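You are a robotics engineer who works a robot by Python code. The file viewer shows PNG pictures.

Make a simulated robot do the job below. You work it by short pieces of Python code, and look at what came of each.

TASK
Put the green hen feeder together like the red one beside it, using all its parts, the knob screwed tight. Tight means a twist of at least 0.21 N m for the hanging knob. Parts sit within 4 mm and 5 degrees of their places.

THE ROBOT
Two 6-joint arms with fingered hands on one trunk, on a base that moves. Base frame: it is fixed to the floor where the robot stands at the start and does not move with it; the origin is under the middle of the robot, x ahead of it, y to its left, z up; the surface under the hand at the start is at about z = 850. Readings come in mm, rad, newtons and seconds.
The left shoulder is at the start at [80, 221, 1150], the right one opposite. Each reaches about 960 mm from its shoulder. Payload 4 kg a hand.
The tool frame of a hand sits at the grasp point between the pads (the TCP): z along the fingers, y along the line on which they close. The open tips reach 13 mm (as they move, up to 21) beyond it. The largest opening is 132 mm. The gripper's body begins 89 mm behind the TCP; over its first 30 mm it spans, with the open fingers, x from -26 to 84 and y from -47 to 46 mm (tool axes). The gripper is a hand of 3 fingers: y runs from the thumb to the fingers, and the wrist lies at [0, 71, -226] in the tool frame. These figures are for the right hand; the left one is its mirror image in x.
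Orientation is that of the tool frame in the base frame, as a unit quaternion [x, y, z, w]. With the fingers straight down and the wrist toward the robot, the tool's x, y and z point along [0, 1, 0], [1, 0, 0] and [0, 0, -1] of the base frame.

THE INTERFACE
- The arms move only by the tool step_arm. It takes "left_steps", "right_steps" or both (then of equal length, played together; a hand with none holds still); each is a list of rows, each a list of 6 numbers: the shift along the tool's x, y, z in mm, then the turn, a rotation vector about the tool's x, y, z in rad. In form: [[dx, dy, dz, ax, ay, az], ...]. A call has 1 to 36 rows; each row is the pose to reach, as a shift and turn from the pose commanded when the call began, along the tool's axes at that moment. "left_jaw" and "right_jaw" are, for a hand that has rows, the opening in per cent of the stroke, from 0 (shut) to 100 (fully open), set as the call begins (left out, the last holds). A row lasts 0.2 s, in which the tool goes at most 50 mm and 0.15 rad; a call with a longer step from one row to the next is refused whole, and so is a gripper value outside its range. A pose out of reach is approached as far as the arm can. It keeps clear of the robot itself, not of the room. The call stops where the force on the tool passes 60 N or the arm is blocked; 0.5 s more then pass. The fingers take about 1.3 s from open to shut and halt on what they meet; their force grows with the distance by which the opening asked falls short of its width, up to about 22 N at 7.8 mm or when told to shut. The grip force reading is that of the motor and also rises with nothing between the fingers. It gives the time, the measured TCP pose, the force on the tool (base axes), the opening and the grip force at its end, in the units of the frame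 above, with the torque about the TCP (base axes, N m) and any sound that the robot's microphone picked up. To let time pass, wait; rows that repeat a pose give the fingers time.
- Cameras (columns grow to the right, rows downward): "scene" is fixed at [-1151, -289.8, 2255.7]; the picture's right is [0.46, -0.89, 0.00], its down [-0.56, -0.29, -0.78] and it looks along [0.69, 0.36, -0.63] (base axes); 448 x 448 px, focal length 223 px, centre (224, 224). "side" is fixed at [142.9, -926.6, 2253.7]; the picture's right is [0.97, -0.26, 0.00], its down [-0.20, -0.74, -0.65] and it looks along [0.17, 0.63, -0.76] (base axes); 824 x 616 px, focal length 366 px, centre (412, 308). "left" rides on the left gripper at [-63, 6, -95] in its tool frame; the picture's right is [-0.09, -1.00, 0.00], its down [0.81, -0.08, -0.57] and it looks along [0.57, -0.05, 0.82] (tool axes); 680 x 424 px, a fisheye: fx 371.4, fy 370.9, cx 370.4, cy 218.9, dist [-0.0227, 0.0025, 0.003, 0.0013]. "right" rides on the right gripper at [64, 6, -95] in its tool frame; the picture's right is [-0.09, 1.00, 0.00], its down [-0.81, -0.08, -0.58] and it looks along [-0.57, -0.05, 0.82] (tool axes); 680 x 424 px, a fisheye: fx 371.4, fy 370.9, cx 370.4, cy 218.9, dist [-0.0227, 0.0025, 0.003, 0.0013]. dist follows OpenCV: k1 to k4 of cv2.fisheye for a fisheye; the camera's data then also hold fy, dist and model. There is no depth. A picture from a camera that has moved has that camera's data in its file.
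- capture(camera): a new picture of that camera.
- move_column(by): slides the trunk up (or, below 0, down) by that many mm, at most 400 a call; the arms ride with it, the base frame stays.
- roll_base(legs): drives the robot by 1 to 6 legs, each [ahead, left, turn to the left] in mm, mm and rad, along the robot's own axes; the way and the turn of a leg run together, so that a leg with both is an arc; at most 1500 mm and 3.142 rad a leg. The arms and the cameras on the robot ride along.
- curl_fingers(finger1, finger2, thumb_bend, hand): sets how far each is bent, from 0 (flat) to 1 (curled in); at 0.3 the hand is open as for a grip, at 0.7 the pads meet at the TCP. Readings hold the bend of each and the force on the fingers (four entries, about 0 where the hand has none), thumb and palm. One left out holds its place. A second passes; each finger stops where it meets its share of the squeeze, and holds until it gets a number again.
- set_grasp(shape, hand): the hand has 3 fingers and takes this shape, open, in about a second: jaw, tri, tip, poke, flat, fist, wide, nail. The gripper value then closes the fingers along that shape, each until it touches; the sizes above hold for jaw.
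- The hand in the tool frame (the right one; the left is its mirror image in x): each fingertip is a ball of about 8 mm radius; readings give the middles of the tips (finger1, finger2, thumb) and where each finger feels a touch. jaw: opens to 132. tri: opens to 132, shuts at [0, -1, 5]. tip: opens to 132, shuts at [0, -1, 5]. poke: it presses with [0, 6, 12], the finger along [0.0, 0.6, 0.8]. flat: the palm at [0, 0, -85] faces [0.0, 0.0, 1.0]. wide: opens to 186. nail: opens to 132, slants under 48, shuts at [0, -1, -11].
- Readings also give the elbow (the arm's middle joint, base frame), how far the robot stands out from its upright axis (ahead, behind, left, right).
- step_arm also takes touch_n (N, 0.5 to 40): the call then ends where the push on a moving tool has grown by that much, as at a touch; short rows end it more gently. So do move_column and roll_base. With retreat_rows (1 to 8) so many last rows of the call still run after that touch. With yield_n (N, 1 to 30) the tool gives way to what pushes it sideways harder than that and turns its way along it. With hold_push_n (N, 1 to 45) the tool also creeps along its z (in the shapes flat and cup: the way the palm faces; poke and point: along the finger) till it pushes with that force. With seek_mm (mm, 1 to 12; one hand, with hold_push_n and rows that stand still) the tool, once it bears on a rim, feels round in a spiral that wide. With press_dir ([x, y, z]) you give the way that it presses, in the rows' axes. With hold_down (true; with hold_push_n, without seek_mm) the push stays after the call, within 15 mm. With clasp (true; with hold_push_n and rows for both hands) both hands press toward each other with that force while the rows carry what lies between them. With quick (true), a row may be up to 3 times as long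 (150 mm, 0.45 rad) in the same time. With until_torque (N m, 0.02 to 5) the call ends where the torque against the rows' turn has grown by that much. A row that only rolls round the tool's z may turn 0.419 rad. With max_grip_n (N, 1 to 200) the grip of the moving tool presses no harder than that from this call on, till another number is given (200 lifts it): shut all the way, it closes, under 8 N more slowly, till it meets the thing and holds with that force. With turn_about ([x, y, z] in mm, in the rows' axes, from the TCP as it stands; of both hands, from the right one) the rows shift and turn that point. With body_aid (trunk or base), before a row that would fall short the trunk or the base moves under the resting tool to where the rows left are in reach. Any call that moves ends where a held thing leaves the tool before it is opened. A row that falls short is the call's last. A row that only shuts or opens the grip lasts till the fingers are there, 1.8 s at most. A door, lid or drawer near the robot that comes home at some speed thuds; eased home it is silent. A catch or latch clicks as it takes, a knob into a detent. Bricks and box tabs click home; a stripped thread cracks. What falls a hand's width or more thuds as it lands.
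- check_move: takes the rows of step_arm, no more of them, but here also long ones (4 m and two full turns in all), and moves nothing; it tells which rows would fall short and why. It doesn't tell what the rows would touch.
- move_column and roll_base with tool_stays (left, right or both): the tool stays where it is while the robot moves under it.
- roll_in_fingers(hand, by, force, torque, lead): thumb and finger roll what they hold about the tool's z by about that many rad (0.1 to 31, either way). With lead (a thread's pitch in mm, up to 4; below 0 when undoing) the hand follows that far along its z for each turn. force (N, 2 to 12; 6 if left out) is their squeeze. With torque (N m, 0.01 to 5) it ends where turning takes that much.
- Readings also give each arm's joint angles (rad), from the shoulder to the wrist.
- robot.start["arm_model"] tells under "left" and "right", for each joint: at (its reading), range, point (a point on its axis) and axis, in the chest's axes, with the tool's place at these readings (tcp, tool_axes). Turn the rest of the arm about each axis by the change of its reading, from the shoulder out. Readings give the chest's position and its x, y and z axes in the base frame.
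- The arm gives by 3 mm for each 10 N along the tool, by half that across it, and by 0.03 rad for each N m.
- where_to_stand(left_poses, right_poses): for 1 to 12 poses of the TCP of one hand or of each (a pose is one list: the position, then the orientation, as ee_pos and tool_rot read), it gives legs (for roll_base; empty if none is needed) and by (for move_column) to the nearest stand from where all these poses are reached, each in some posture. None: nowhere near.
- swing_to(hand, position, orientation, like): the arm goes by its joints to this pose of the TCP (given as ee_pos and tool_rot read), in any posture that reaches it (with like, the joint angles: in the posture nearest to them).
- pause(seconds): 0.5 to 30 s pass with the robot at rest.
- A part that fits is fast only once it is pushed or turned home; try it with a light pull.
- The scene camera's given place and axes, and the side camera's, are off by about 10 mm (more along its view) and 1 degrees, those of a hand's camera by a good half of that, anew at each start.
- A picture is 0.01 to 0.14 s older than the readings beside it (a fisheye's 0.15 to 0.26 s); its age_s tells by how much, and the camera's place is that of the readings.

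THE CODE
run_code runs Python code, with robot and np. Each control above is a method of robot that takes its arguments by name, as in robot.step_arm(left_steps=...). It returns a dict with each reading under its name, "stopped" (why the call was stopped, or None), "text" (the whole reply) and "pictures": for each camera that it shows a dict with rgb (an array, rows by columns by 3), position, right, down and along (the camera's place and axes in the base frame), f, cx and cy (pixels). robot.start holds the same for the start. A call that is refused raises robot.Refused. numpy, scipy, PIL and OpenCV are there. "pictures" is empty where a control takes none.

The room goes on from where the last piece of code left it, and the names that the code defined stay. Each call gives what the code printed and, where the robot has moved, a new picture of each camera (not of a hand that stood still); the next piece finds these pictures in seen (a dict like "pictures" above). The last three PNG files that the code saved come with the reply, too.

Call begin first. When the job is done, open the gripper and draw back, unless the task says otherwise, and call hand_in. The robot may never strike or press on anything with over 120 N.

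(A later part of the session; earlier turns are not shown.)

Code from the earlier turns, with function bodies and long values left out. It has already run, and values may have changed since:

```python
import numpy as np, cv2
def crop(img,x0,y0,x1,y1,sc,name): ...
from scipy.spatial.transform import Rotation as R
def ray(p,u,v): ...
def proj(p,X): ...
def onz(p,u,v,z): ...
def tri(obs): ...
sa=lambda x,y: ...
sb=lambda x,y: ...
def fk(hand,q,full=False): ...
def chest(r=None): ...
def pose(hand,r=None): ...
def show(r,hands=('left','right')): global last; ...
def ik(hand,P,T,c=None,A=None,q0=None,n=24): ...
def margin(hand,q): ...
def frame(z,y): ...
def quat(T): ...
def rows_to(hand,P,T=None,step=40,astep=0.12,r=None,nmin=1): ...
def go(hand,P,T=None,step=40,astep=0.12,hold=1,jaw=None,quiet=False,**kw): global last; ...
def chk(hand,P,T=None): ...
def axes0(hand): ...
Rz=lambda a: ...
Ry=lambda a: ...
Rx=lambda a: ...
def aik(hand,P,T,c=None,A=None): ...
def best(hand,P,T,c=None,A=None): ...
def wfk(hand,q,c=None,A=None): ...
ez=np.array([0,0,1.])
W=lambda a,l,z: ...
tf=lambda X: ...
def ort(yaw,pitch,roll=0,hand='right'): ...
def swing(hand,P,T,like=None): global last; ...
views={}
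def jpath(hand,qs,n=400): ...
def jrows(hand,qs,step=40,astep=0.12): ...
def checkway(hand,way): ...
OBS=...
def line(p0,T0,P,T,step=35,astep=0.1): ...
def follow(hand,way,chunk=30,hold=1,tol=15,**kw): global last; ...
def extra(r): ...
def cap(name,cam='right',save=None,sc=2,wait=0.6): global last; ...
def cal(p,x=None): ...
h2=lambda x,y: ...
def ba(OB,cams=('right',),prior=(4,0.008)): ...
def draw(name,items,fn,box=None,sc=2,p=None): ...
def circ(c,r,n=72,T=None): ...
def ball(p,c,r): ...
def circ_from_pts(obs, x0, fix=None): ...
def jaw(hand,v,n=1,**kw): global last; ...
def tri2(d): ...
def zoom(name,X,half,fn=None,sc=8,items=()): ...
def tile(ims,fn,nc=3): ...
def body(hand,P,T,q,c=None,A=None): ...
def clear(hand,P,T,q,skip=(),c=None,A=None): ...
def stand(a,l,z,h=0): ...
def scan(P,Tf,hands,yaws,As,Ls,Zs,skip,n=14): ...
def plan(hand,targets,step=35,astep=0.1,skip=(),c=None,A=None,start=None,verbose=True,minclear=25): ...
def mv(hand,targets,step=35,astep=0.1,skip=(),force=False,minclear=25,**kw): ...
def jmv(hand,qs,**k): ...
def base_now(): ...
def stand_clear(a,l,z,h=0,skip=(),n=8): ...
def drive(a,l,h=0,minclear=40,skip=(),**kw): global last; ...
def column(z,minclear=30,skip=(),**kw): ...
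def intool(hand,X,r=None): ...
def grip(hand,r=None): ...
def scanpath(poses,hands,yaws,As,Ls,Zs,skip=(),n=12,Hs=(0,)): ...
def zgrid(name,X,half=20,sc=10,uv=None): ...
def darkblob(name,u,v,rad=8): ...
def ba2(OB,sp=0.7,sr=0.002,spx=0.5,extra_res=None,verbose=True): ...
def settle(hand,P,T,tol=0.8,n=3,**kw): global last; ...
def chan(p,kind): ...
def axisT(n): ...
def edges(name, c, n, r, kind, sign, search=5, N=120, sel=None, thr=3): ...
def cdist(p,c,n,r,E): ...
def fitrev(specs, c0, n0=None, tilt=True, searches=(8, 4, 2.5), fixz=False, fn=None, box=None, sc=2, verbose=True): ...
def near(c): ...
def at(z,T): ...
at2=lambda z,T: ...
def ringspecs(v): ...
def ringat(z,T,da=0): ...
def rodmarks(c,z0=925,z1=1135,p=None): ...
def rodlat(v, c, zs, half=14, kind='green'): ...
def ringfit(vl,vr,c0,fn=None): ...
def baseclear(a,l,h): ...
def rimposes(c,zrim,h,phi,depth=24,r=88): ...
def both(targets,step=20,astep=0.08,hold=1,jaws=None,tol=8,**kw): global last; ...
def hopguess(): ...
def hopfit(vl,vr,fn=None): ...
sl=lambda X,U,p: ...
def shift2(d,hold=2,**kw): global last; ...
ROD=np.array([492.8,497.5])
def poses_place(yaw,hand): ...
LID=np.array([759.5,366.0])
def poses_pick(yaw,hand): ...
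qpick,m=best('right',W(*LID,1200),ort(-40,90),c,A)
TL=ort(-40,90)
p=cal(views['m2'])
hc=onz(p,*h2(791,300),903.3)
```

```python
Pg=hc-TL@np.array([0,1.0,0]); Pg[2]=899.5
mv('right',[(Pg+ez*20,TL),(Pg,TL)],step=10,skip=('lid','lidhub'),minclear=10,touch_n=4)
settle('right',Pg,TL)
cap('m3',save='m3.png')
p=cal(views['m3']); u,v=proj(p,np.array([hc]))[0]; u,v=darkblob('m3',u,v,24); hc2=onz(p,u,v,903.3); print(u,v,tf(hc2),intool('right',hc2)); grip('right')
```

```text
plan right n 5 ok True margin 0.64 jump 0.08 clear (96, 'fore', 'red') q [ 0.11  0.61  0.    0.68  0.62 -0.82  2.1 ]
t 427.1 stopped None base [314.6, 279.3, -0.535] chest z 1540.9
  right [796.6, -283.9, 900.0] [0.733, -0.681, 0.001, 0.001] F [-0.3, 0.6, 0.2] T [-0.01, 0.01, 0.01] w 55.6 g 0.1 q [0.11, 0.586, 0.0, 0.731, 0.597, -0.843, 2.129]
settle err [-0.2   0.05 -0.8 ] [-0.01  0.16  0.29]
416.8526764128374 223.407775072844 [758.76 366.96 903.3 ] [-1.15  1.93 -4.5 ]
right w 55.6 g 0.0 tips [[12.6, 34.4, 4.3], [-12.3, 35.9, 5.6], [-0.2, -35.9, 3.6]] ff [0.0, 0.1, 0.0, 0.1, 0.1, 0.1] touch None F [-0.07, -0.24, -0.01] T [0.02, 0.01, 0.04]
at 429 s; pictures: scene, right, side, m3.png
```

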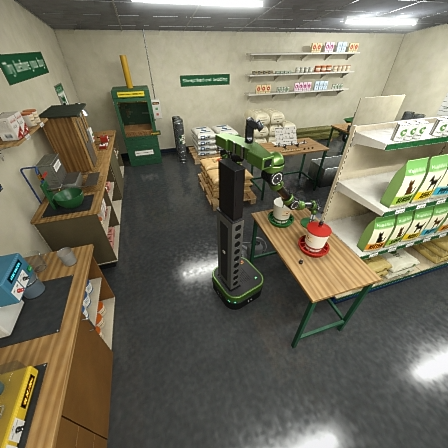

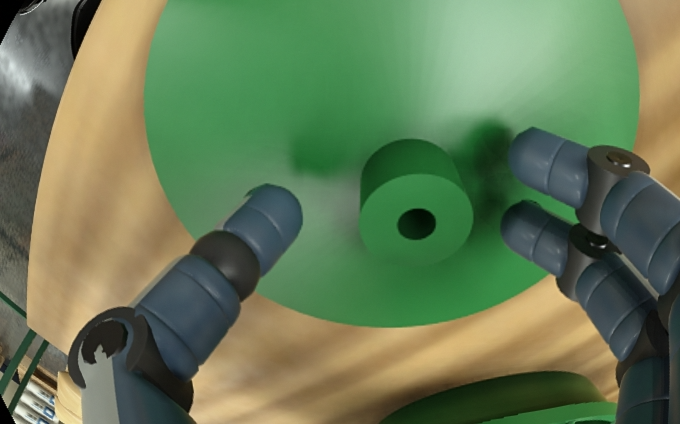

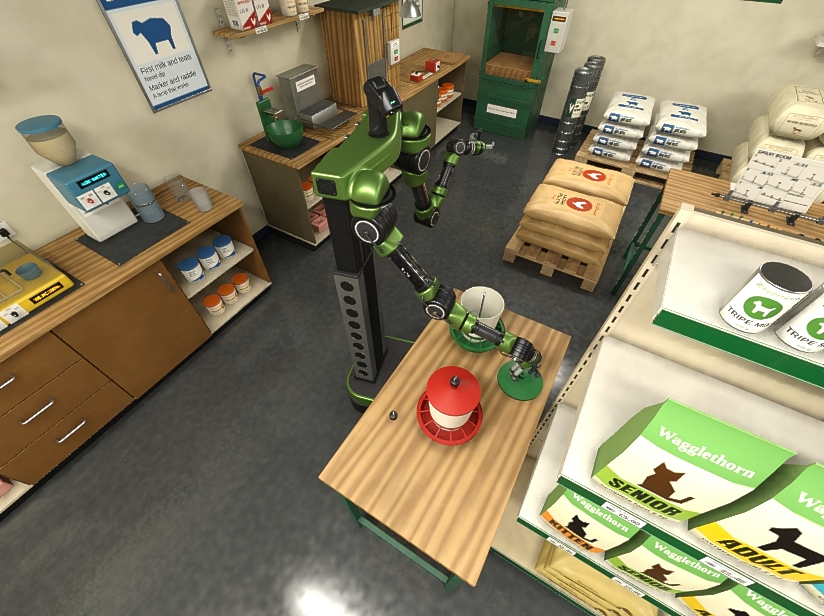

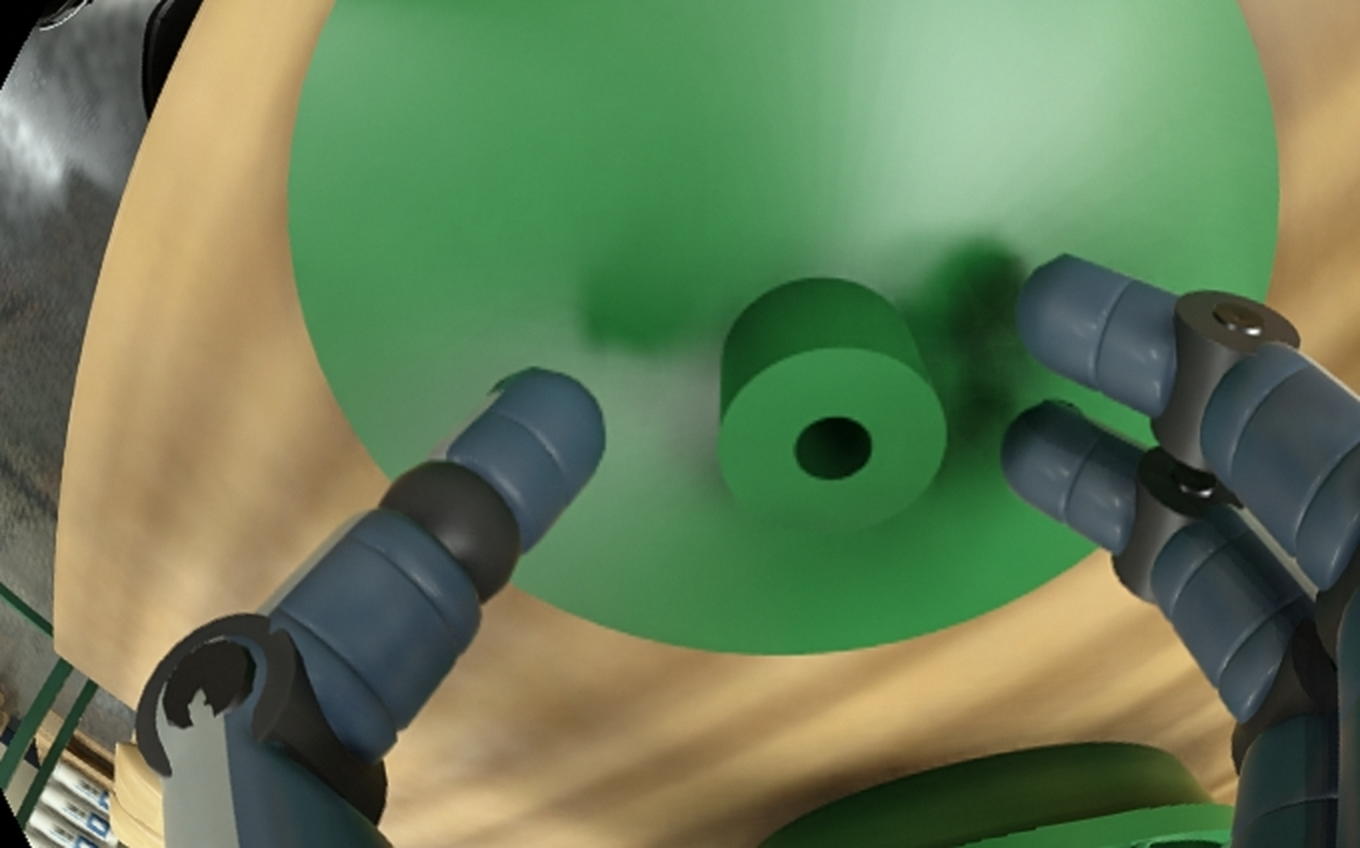

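```python
jaw('right',0,n=1,max_grip_n=12)
last=robot.pause(seconds=0.6); grip('right')
P0,_=pose('right')
mv('right',[(P0+ez*25,TL)],step=6,skip=('lid','lidhub'),minclear=10)
cap('m4',save='m4.png'); grip('right')
```

```text
right jaw 0 w 21.1 g 8.6 tips [[12.0, 17.2, 5.1], [-12.8, 16.1, 5.0], [0.7, -18.8, 4.0]] ff [2.6, 3.5, 0.0, 0.0, 5.8, 0.0] bend [0.64, 0.65, 0.63] F [0.2, 1.6, -0.2] ["right joints allow a turn about the tool's z of: [0.524, -0.349]"]
right w 21.1 g 10.2 tips [[12.0, 17.2, 5.1], [-12.8, 16.1, 5.0], [0.7, -18.8, 4.0]] ff [3.6, 4.5, 0.0, 0.0, 7.6, 0.0] touch [[8.8, 11.5, 5.5], [-8.6, 11.4, 5.6], [2.1, -12.7, 3.4]] F [-0.24, -0.12, 0.01] T [0.03, 0.02, 0.02]
plan right n 5 ok True margin 0.68 jump 0.03 clear (96, 'fore', 'red') q [ 0.11  0.57  0.    0.82  0.57 -0.91  2.18]
t 433.0 stopped None base [314.6, 279.3, -0.535] chest z 1540.9
  right [796.4, -284.3, 925.3] [0.736, -0.677, 0.001, 0.001] F [-0.3, 0.3, -0.3] T [-0.02, 0.02, 0.01] w 20.8 g 11.9 q [0.112, 0.552, 0.0, 0.867, 0.559, -0.932, 2.189]
right w 20.8 g 12.2 tips [[12.0, 17.2, 5.1], [-12.8, 16.1, 5.0], [-0.4, -19.0, 2.8]] ff [4.8, 5.8, 0.1, 0.0, 9.8, 0.1] touch [[9.3, 12.3, 5.6], [-9.3, 11.2, 5.1], [2.3, -14.1, 3.4]] F [-0.09, 0.02, -1.03] T [0.02, -0.01, 0.03]
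at 434 s; pictures: scene, right, side, m4.png
```

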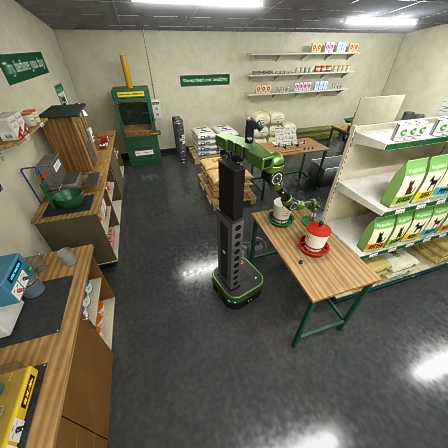

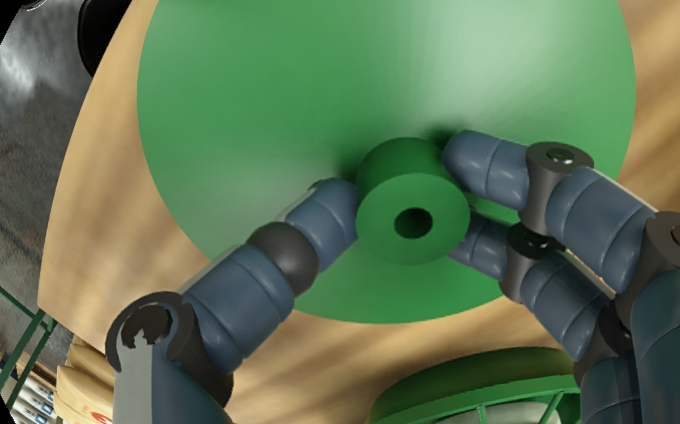

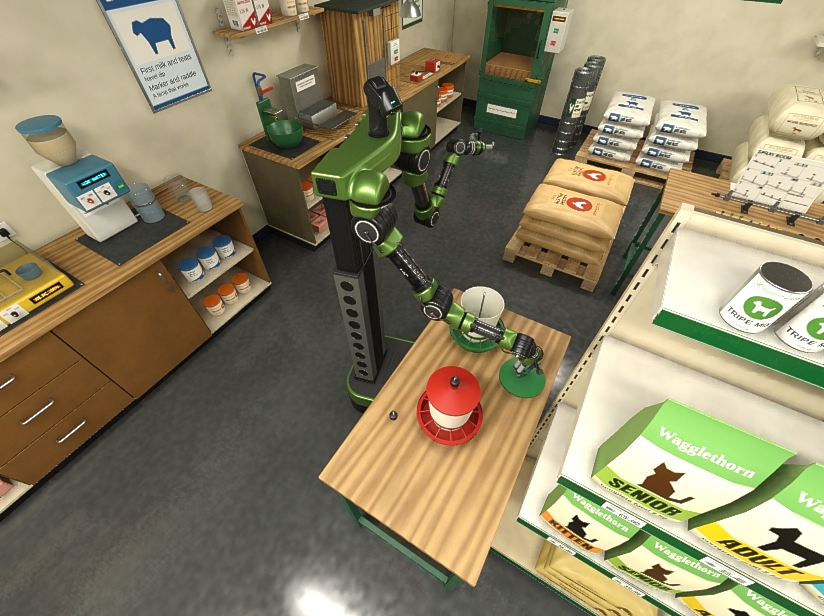

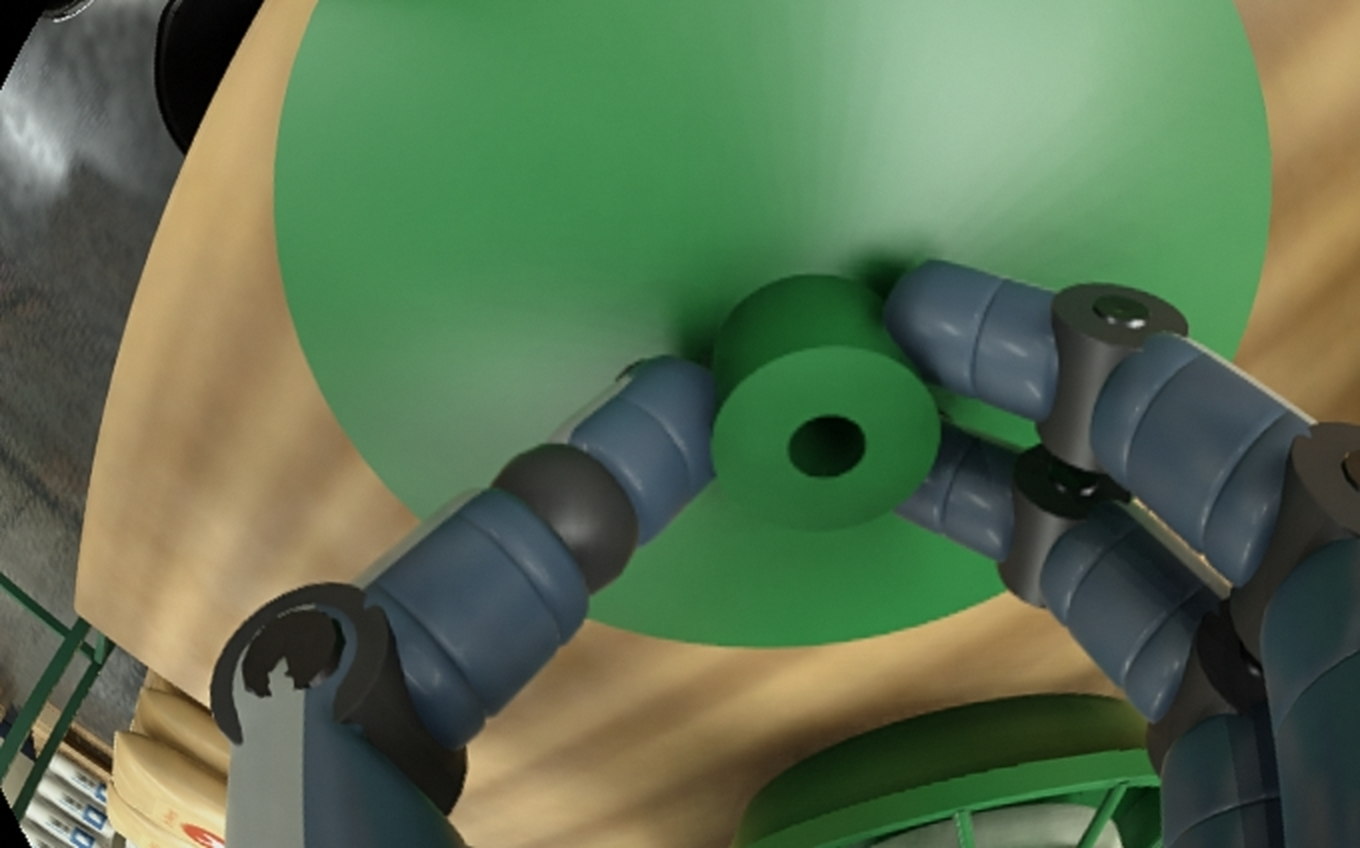

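```python
P0,_=pose('right')
mv('right',[(np.r_[P0[:2],1200],TL)],step=20,skip=('lid','lidhub'),minclear=30)
grip('right')
OBS.pop('lid'); OBS.pop('lidhub')
CAMT={'left':(np.array([-63,6,-95.]),np.array([[-0.09,-1,0],[0.81,-0.08,-0.57],[0.57,-0.05,0.82]]).T),'right':(np.array([64,6,-95.]),np.array([[-0.09,1,0],[-0.81,-0.08,-0.58],[-0.57,-0.05,0.82]]).T)}
def campose(hand,C,tgt,roll):
    d=tgt-C; d/=np.linalg.norm(d); r_=np.cross(d,ez); r_/=np.linalg.norm(r_); dn=np.cross(d,r_)
    M=np.stack([r_,dn,d],1)@Rz(np.radians(roll)); o,Mc=CAMT[hand]; Mc=R.from_matrix(Mc).as_matrix()
    T=M@Mc.T; return C-T@o,T
def watch(hand,az,r,z,tz,roll):
    C=W(ROD[0]+r*np.cos(np.radians(az)),ROD[1]+r*np.sin(np.radians(az)),z); return campose(hand,C,W(*ROD,tz),roll)
for a,l,h in [(-246,551,15),(-200,450,0),(-150,400,0),(-200,450,15),(-150,500,0),(-200,550,0)]:
    c,A=stand(a,l,1580,h)
    ms=[(yaw,round(min(best('right',W(*ROD,z),ort(yaw,90),c,A)[1] for z in (1115,1230)),2)) for yaw in (-45,-30,-15,0)]
    print('stand',a,l,h,round(baseclear(a,l,h)),ms)
    for az in (90,110,130,150,170,190,210):
        o=[]
        for roll in (0,45,90,135,180,-45,-90,-135):
            P,T=watch('left',az,260,1100,1120,roll); q,m=best('left',P,T,c,A)
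            if m>0.15 and q[3]>0.3: o.append((roll,round(m,2),clear('left',P,T,q,(),c,A)[0]))
        print('   az',az,o)
```

```text
plan right n 14 ok True margin 0.42 jump 0.08 clear (102, 'cam', 'shelf') q [ 0.11  0.66  0.    1.5   0.44 -1.59  2.56]
t 437.3 stopped None base [314.6, 279.3, -0.535] chest z 1540.9
  right [794.5, -285.6, 1198.9] [0.735, -0.678, 0.0, -0.004] F [0.0, 0.3, -0.5] T [-0.02, 0.0, 0.01] w 21.0 g 11.8 q [0.119, 0.648, 0.0, 1.525, 0.452, -1.602, 2.562]
right w 21.0 g 11.8 tips [[12.8, 17.2, 6.0], [-12.1, 15.2, 5.5], [-0.4, -19.0, 2.8]] ff [4.6, 6.8, 0.1, 0.0, 10.4, 0.1] touch [[9.7, 11.8, 5.6], [-8.7, 10.3, 5.5], [2.0, -12.9, 3.6]] F [0.0, 0.3, -0.5] T [-0.02, 0.0, 0.01]
stand -246 551 15 286 [(-45, 0.38), (-30, 0.39), (-15, 0.28), (0, 0.16)]
   az 90 []
   az 110 [(180, 0.67, 138), (-135, 1.02, 131)]
   az 130 [(135, 1.02, 131), (180, 1.08, 138), (-135, 0.32, 131)]
   az 150 [(90, 0.95, 119), (135, 1.04, 131), (180, 1.0, 138), (-90, 0.4, 121), (-135, 0.9, 131)]
   az 170 [(45, 0.89, 110), (90, 1.14, 119), (135, 0.98, 131), (180, 0.71, 138), (-135, 0.48, 131)]
   az 190 [(45, 0.9, 110), (90, 1.05, 119), (135, 0.7, 131), (180, 0.32, 138)]
   az 210 [(90, 0.84, 119), (135, 0.5, 131)]
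stand -200 450 0 233 [(-45, 0.24), (-30, 0.49), (-15, 0.46), (0, 0.36)]
   az 90 [(180, 0.86, 138), (-135, 0.86, 131)]
   az 110 [(135, 0.53, 131), (180, 0.73, 138), (-90, 0.49, 121), (-135, 1.15, 131)]
   az 130 [(90, 0.42, 119), (135, 0.8, 131), (180, 0.51, 138), (-135, 0.52, 131)]
   az 150 [(0, 0.21, 68), (45, 0.44, 110), (90, 0.67, 119), (135, 0.69, 131), (180, 0.62, 138), (-45, 0.28, 76), (-90, 0.34, 121), (-135, 0.86, 131)]
   az 170 [(0, 0.66, 94), (45, 0.96, 110), (90, 0.8, 119), (135, 0.59, 131), (180, 0.69, 138), (-45, 0.37, 93), (-90, 0.41, 121), (-135, 0.54, 131)]
   az 190 [(0, 0.77, 109), (45, 0.97, 110), (90, 0.76, 119), (135, 0.67, 131), (180, 0.24, 138)]
   az 210 [(45, 1.13, 110), (90, 0.93, 119), (135, 0.33, 131)]
stand -150 400 0 201 [(-45, 0.13), (-30, 0.37), (-15, 0.45), (0, 0.34)]
   az 90 [(180, 0.76, 138), (-135, 0.75, 131)]
   az 110 [(135, 0.53, 131), (180, 0.79, 138), (-90, 0.44, 121), (-135, 1.05, 131)]
   az 130 [(90, 0.29, 119), (135, 0.69, 131), (180, 0.44, 138), (-90, 0.26, 121), (-135, 0.8, 131)]
   az 150 [(45, 0.28, 110), (90, 0.53, 119), (135, 0.59, 131), (180, 0.5, 138), (-45, 0.26, 76), (-90, 0.23, 121), (-135, 0.74, 131)]
   az 170 [(0, 0.58, 94), (45, 0.77, 110), (90, 0.71, 119), (135, 0.46, 131), (180, 0.54, 138), (-45, 0.43, 93), (-90, 0.44, 121), (-135, 0.55, 131)]
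   az 190 [(0, 0.91, 109), (45, 0.82, 110), (90, 0.63, 119), (135, 0.52, 131), (180, 0.23, 138), (-45, 0.29, 85)]
   az 210 [(0, 0.73, 98), (45, 0.94, 110), (90, 0.75, 119), (135, 0.3, 131)]
stand -200 450 15 267 [(-45, 0.21), (-30, 0.42), (-15, 0.33), (0, 0.22)]
   az 90 [(-135, 0.29, 131)]
   az 110 [(135, 0.56, 131), (180, 0.75, 138), (-135, 1.19, 131)]
   az 130 [(90, 0.56, 119), (135, 0.85, 131), (180, 0.59, 138), (-135, 0.42, 131)]
   az 150 [(45, 0.5, 110), (90, 0.75, 119), (135, 0.86, 131), (180, 0.77, 138), (-90, 0.31, 121), (-135, 0.85, 131)]
   az 170 [(0, 0.48, 93), (45, 1.0, 110), (90, 0.95, 119), (135, 0.74, 131), (180, 0.81, 138), (-90, 0.4, 121), (-135, 0.61, 131)]
   az 190 [(0, 0.34, 109), (45, 1.13, 110), (90, 0.9, 119), (135, 0.72, 131), (180, 0.33, 138)]
   az 210 [(45, 0.98, 110), (90, 0.95, 119), (135, 0.41, 131)]
stand -150 500 0 176 [(-45, 0.24), (-30, 0.4), (-15, 0.31), (0, 0.2)]
   az 90 [(135, 0.56, 131), (180, 0.89, 138), (-135, 0.96, 131)]
   az 110 [(90, 0.36, 119), (135, 0.56, 131), (180, 0.65, 138), (-90, 0.49, 121), (-135, 0.98, 131)]
   az 130 [(45, 0.17, 110), (90, 0.42, 119), (135, 0.81, 131), (180, 0.62, 138), (-135, 0.18, 131)]
   az 150 [(0, 0.34, 68), (45, 0.52, 110), (90, 0.75, 119), (135, 0.57, 131), (180, 0.55, 138), (-45, 0.36, 76), (-90, 0.55, 121), (-135, 0.84, 131)]
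   az 170 [(0, 0.78, 93), (45, 0.93, 110), (90, 0.7, 119), (135, 0.52, 131), (180, 0.55, 138), (-45, 0.38, 93), (-90, 0.29, 121), (-135, 0.35, 131)]
   az 190 [(0, 0.82, 108), (45, 0.92, 110), (90, 0.72, 119), (135, 0.53, 131)]
   az 210 [(45, 0.96, 110), (90, 0.92, 119), (135, 0.21, 131)]
stand -200 550 0 225 [(-45, 0.35), (-30, 0.43), (-15, 0.33), (0, 0.21)]
   az 90 [(180, 0.91, 138), (-135, 0.99, 131)]
   az 110 [(135, 0.6, 131), (180, 0.56, 138), (-90, 0.36, 121), (-135, 1.11, 131)]
   az 130 [(90, 0.55, 119), (135, 0.92, 131), (180, 0.76, 138), (-135, 0.45, 131)]
   az 150 [(0, 0.38, 68), (45, 0.66, 110), (90, 0.87, 119), (135, 0.71, 131), (180, 0.71, 138), (-45, 0.29, 76), (-90, 0.57, 121), (-135, 0.92, 131)]
   az 170 [(0, 0.7, 93), (45, 1.08, 110), (90, 0.83, 119), (135, 0.69, 131), (180, 0.56, 138), (-90, 0.23, 121), (-135, 0.37, 131)]
   az 190 [(0, 0.33, 108), (45, 1.1, 110), (90, 0.88, 119), (135, 0.55, 131)]
   az 210 [(45, 0.96, 110), (90, 0.96, 119), (135, 0.28, 131)]
at 437 s; pictures: scene, right, side
```

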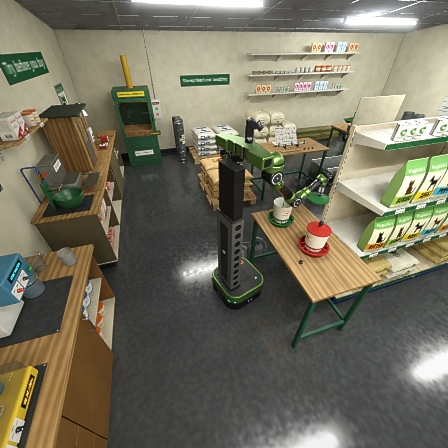

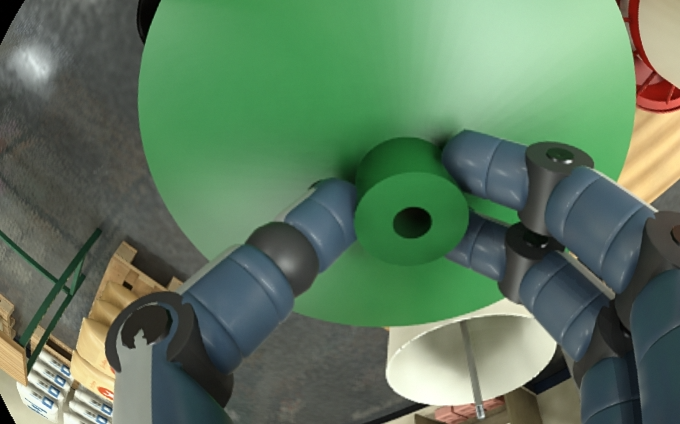

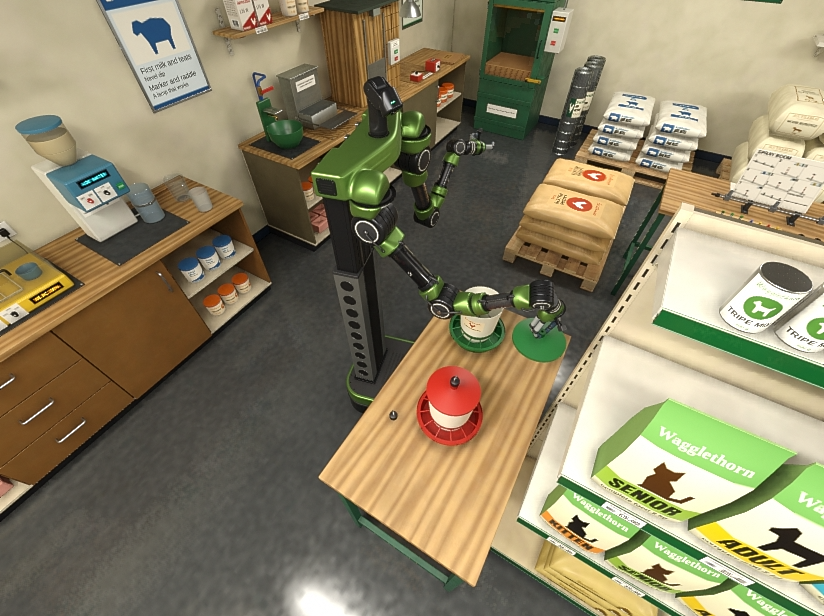

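```python
column(1580,minclear=50)
drive(-200,450,0,minclear=50)
TL=ort(-25,90)
mv('right',[(W(*ROD,1225),TL)],step=20,astep=0.05,skip=('rod',))
grip('right')
c,A=chest()
for az in (110,130,160,190,200):
    P,T=watch('left',az,260,1100,1130,135); q,m=best('left',P,T); print(az,tf(P).round(),q,round(m,2),[tf(x).round() for x in wfk('left',q)[2][3::2]])
print([tf(x).round() for x in wfk('right',last['right_joint angles'])[2][3::2]])
```

```text
{'left': ((349, 'upper', 'table'), array([ 115., 1253., 1423.])), 'right': ((110, 'cam', 'shelf'), array([ 754.,  361., 1244.]))}
t 438.5 stopped None base [314.5, 279.3, -0.535] chest z 1579.7
  left [981.3, 794.4, 1419.0] [-0.27, 0.714, 0.31, 0.567] F [-0.1, -1.1, 0.0] T [0.03, 0.0, -0.02] w 78.5 g 0.0 q [1.248, 0.25, 0.0, 2.208, 0.597, -1.203, 1.203]
  right [794.5, -287.4, 1237.5] [0.735, -0.678, 0.0, -0.004] F [-0.5, -0.2, -0.3] T [0.01, 0.0, 0.02] w 21.0 g 11.6 q [0.12, 0.648, 0.0, 1.52, 0.452, -1.602, 2.559]
[]
{'left': ((381, 'upper', 'table'), array([ 104., 1231., 1423.])), 'right': ((110, 'cam', 'shelf'), array([ 493.,  204., 1242.]))}
t 442.0 stopped None base [179.7, 454.5, -0.795] chest z 1579.5
  left [959.0, 785.9, 1418.0] [-0.175, 0.742, 0.234, 0.603] F [0.2, -0.4, -1.1] T [0.02, 0.0, 0.02] w 78.5 g 0.0 q [1.248, 0.25, 0.0, 2.208, 0.597, -1.203, 1.203]
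  right [499.1, -212.2, 1237.5] [-0.641, 0.768, -0.001, 0.004] F [0.6, -0.6, -1.2] T [0.01, 0.0, 0.01] w 20.1 g 11.5 q [0.12, 0.648, 0.0, 1.522, 0.452, -1.602, 2.56]
(array([-198.16,  446.76]), -0.0010000000000000009) []
plan right n 15 ok True margin 0.42 jump 0.04 clear (157, 'cam', 'redknob') q [-0.33  0.77  0.    1.24  0.48 -1.49  2.43]
t 445.7 stopped None base [179.7, 454.5, -0.795] chest z 1578.4
  right [700.2, -2.0, 1225.7] [0.818, -0.575, 0.003, 0.0] F [0.3, -0.1, -0.8] T [-0.03, 0.02, 0.03] w 20.1 g 12.5 q [-0.335, 0.763, 0.0, 1.271, 0.48, -1.504, 2.44]
right w 20.1 g 12.5 tips [[12.1, 17.1, 5.1], [-12.2, 15.7, 4.2], [-0.4, -19.3, 3.5]] ff [4.2, 6.3, 0.0, 0.0, 9.3, 0.0] touch [[9.2, 12.4, 5.3], [-9.5, 10.4, 4.6], [2.0, -12.3, 3.7]] F [0.3, -0.1, -0.8] T [-0.03, 0.02, 0.03]
110 [ 441.  635. 1111.] [ 0.3   0.49  0.    1.08 -2.3   1.35  0.57] 0.56 [array([  81.,  735., 1265.]), array([ 407.,  838., 1226.])]
130 [ 398.  609. 1111.] [ 0.27  0.13  0.    1.59  0.7  -1.2  -2.17] 0.81 [array([ -35.,  695., 1212.]), array([ 296.,  788., 1226.])]
160 [ 355.  546. 1111.] [-0.07 -0.23  0.    1.97  0.04 -0.88 -1.23] 0.59 [array([-166.,  675., 1205.]), array([ 177.,  651., 1226.])]
190 [ 349.  471. 1111.] [-0.65 -0.14  0.    1.89 -0.76 -1.32 -0.09] 0.67 [array([-130.,  681., 1202.]), array([ 143.,  473., 1226.])]
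200 [ 356.  446. 1111.] [-0.77 -0.02  0.    1.76 -0.84 -1.52  0.11] 0.49 [array([ -96.,  650., 1203.]), array([ 152.,  413., 1226.])]
[array([ 153.,  325., 1334.]), array([ 458.,  432., 1453.])]
at 446 s; pictures: scene, right, left, side
```

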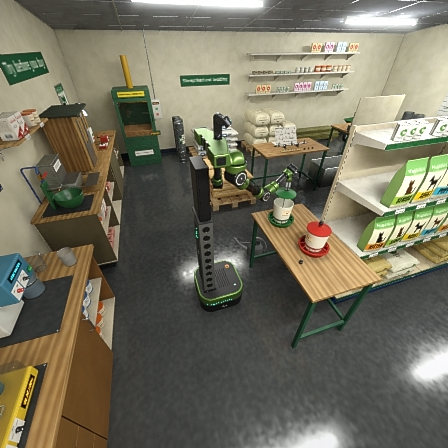

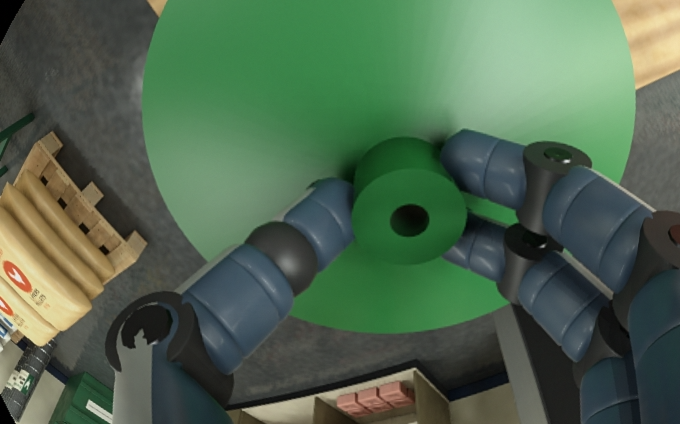

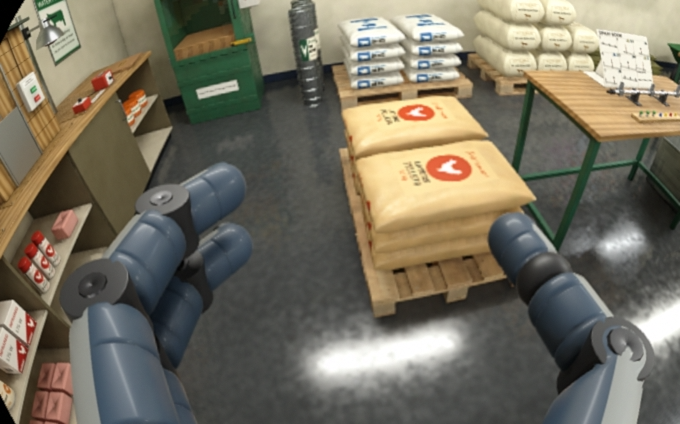

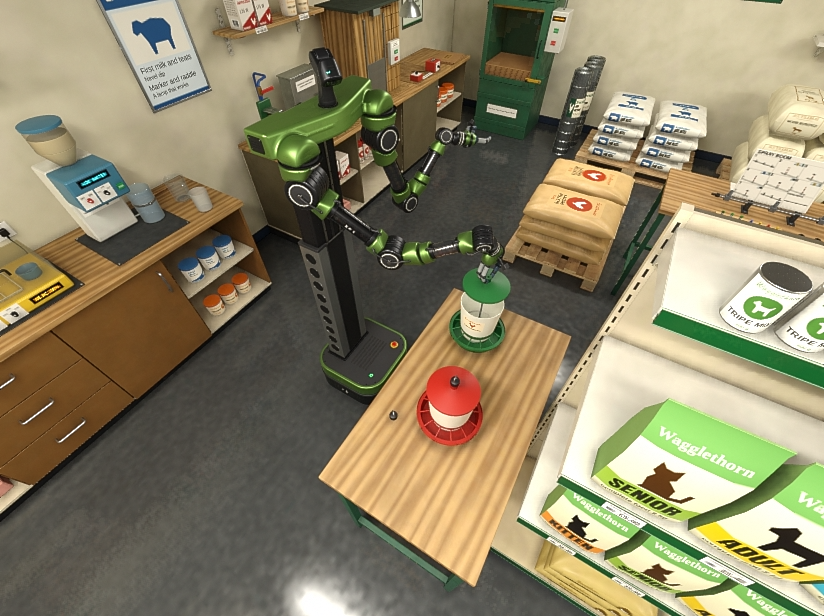

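```python
OBS['heldlid']=(ROD[0],ROD[1],98,1070,1230)
P,T=watch('left',165,270,1090,1135,135); q,m=best('left',P,T); print(q,m)
jmv('left',[q],minclear=50)
cap('n1','left',save='n1.png')
```

```text
[-0.17 -0.3   0.    1.98 -0.15 -0.78 -0.98] 0.5810966301000495
jmv n 30 clear (110, 'cam', 'heldlid') min tcp z 1107 end [ 341.09  537.76 1106.76]
t 452.9 stopped None base [179.7, 454.5, -0.795] chest z 1579.2
  left [621.3, 131.9, 1108.3] [0.738, -0.301, 0.273, 0.539] F [-0.4, -0.3, 0.2] T [0.02, 0.03, -0.01] w 78.5 g 0.2 q [-0.176, -0.3, 0.0, 1.995, -0.159, -0.791, -0.967]
at 454 s; pictures: scene, left, side, n1.png
```

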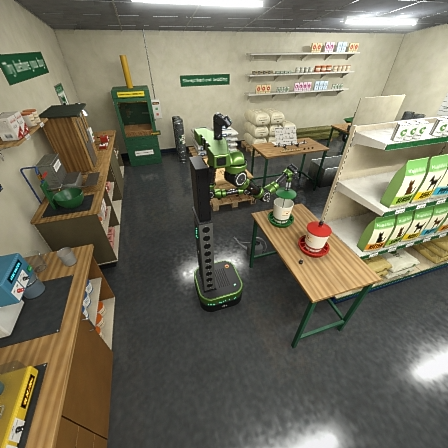

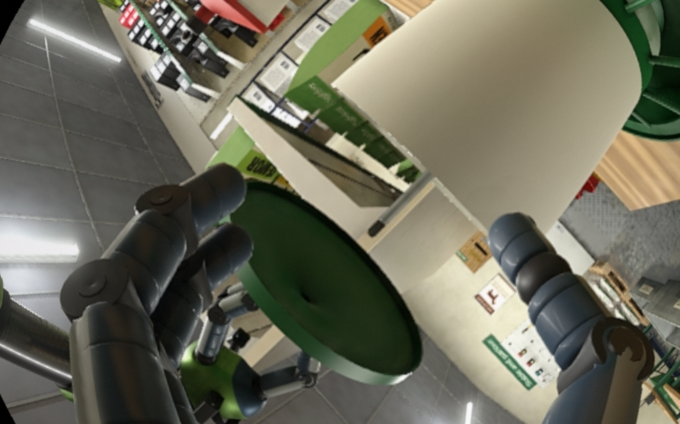

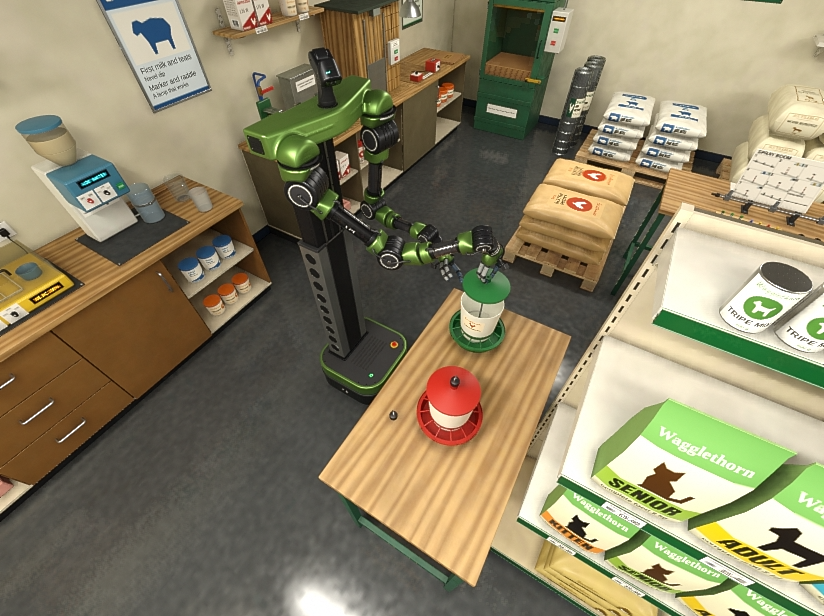

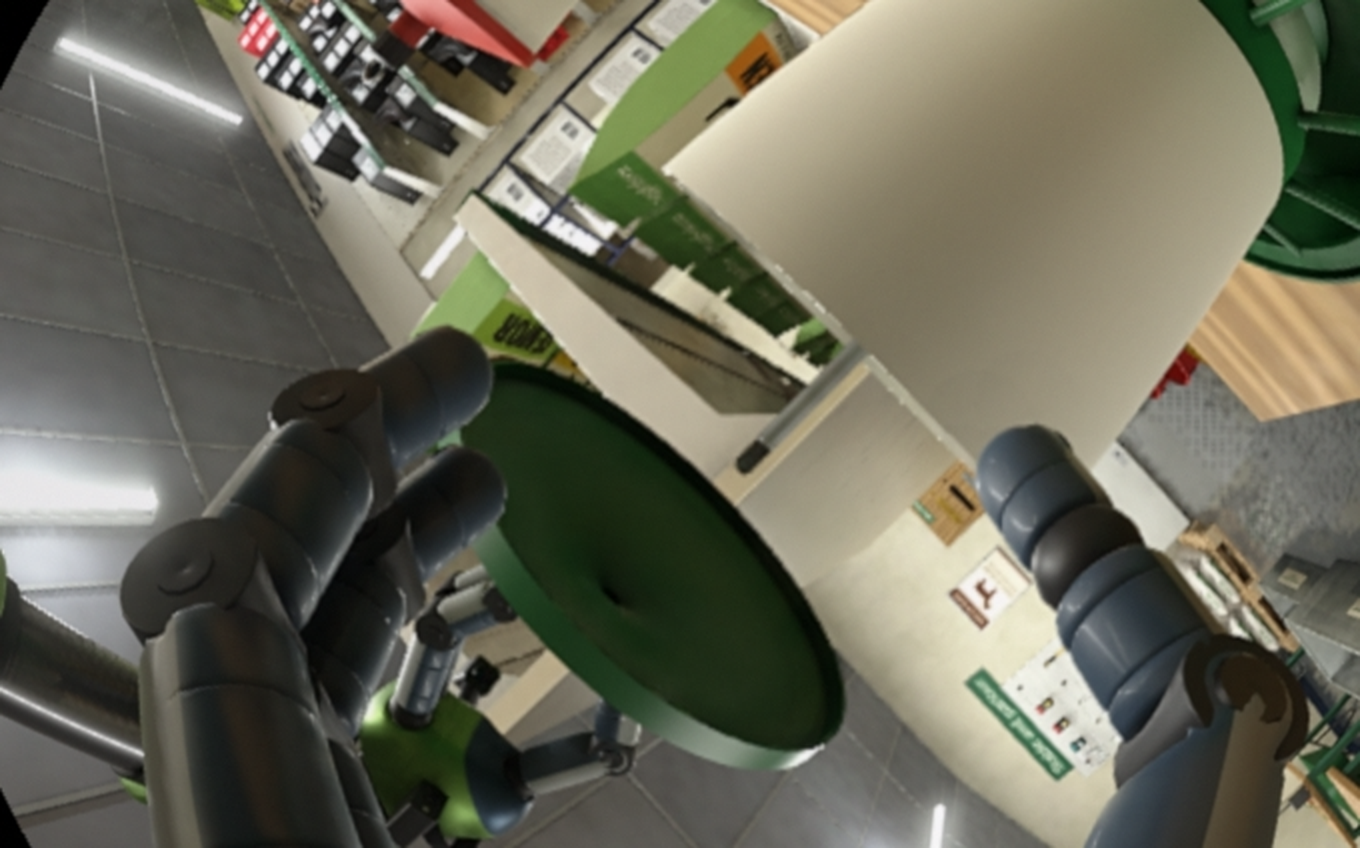

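```python
jaw('left',100)
mv('right',[(W(*ROD,1195),TL)],step=10,skip=('rod','heldlid'))
cap('n2','right'); cap('n3','left',wait=0)
P,T=pose('right')
c0=P+T@np.array([-1,1,-4.5])
def lidfit(v,c0,n0=None,fn=None,extra_specs=()):
    return fitrev([(v,-43.3,96,'green',-1,lambda X,U,p:U[1]<190 or (300<U[0]<490 and U[1]>290)),(v,0,4.75,'lum',1,None)]+list(extra_specs),c0,n0,searches=(14,6,3),fn=fn)
c,n=lidfit('n2',c0,fn='a.png'); print('hub top in tool',intool('right',c),'axis in tool',T.T@n)
crop(views['n3']['rgb'],220,130,480,400,4,'b.png')
```

```text
left jaw 100 w 131.7 g 0.0 tips [[-11.9, 74.1, 5.8], [12.1, 73.9, 5.1], [0.2, -75.5, 5.5]] ff [0.0, 0.0, 0.0, 0.1, 0.0, 0.1] bend [0.3, 0.3, 0.26] F [-0.4, 1.1, 0.5] ["left joints allow a turn about the tool's z of: [0.698, -4.712]"]
plan right n 4 ok True margin 0.53 jump 0.04 clear (181, 'cam', 'green') q [-0.33  0.75  0.    1.2   0.49 -1.43  2.4 ]
t 456.5 stopped None base [179.7, 454.5, -0.795] chest z 1578.2
  right [701.3, -1.1, 1194.9] [0.815, -0.58, -0.002, -0.002] F [-0.8, 0.2, -1.8] T [-0.02, 0.01, -0.04] w 20.2 g 11.8 q [-0.335, 0.74, 0.0, 1.218, 0.483, -1.442, 2.419]
fit c [ 493.97  496.58 1198.26] tilt deg (a,l) [ 2.22 -1.33] n [49, 120] med res 0.12
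hub top in tool [ 2.44  1.68 -3.48] axis in tool [ 0.04  0.   -1.  ]
at 457 s; pictures: scene, right, left, side, a.png, b.png
```

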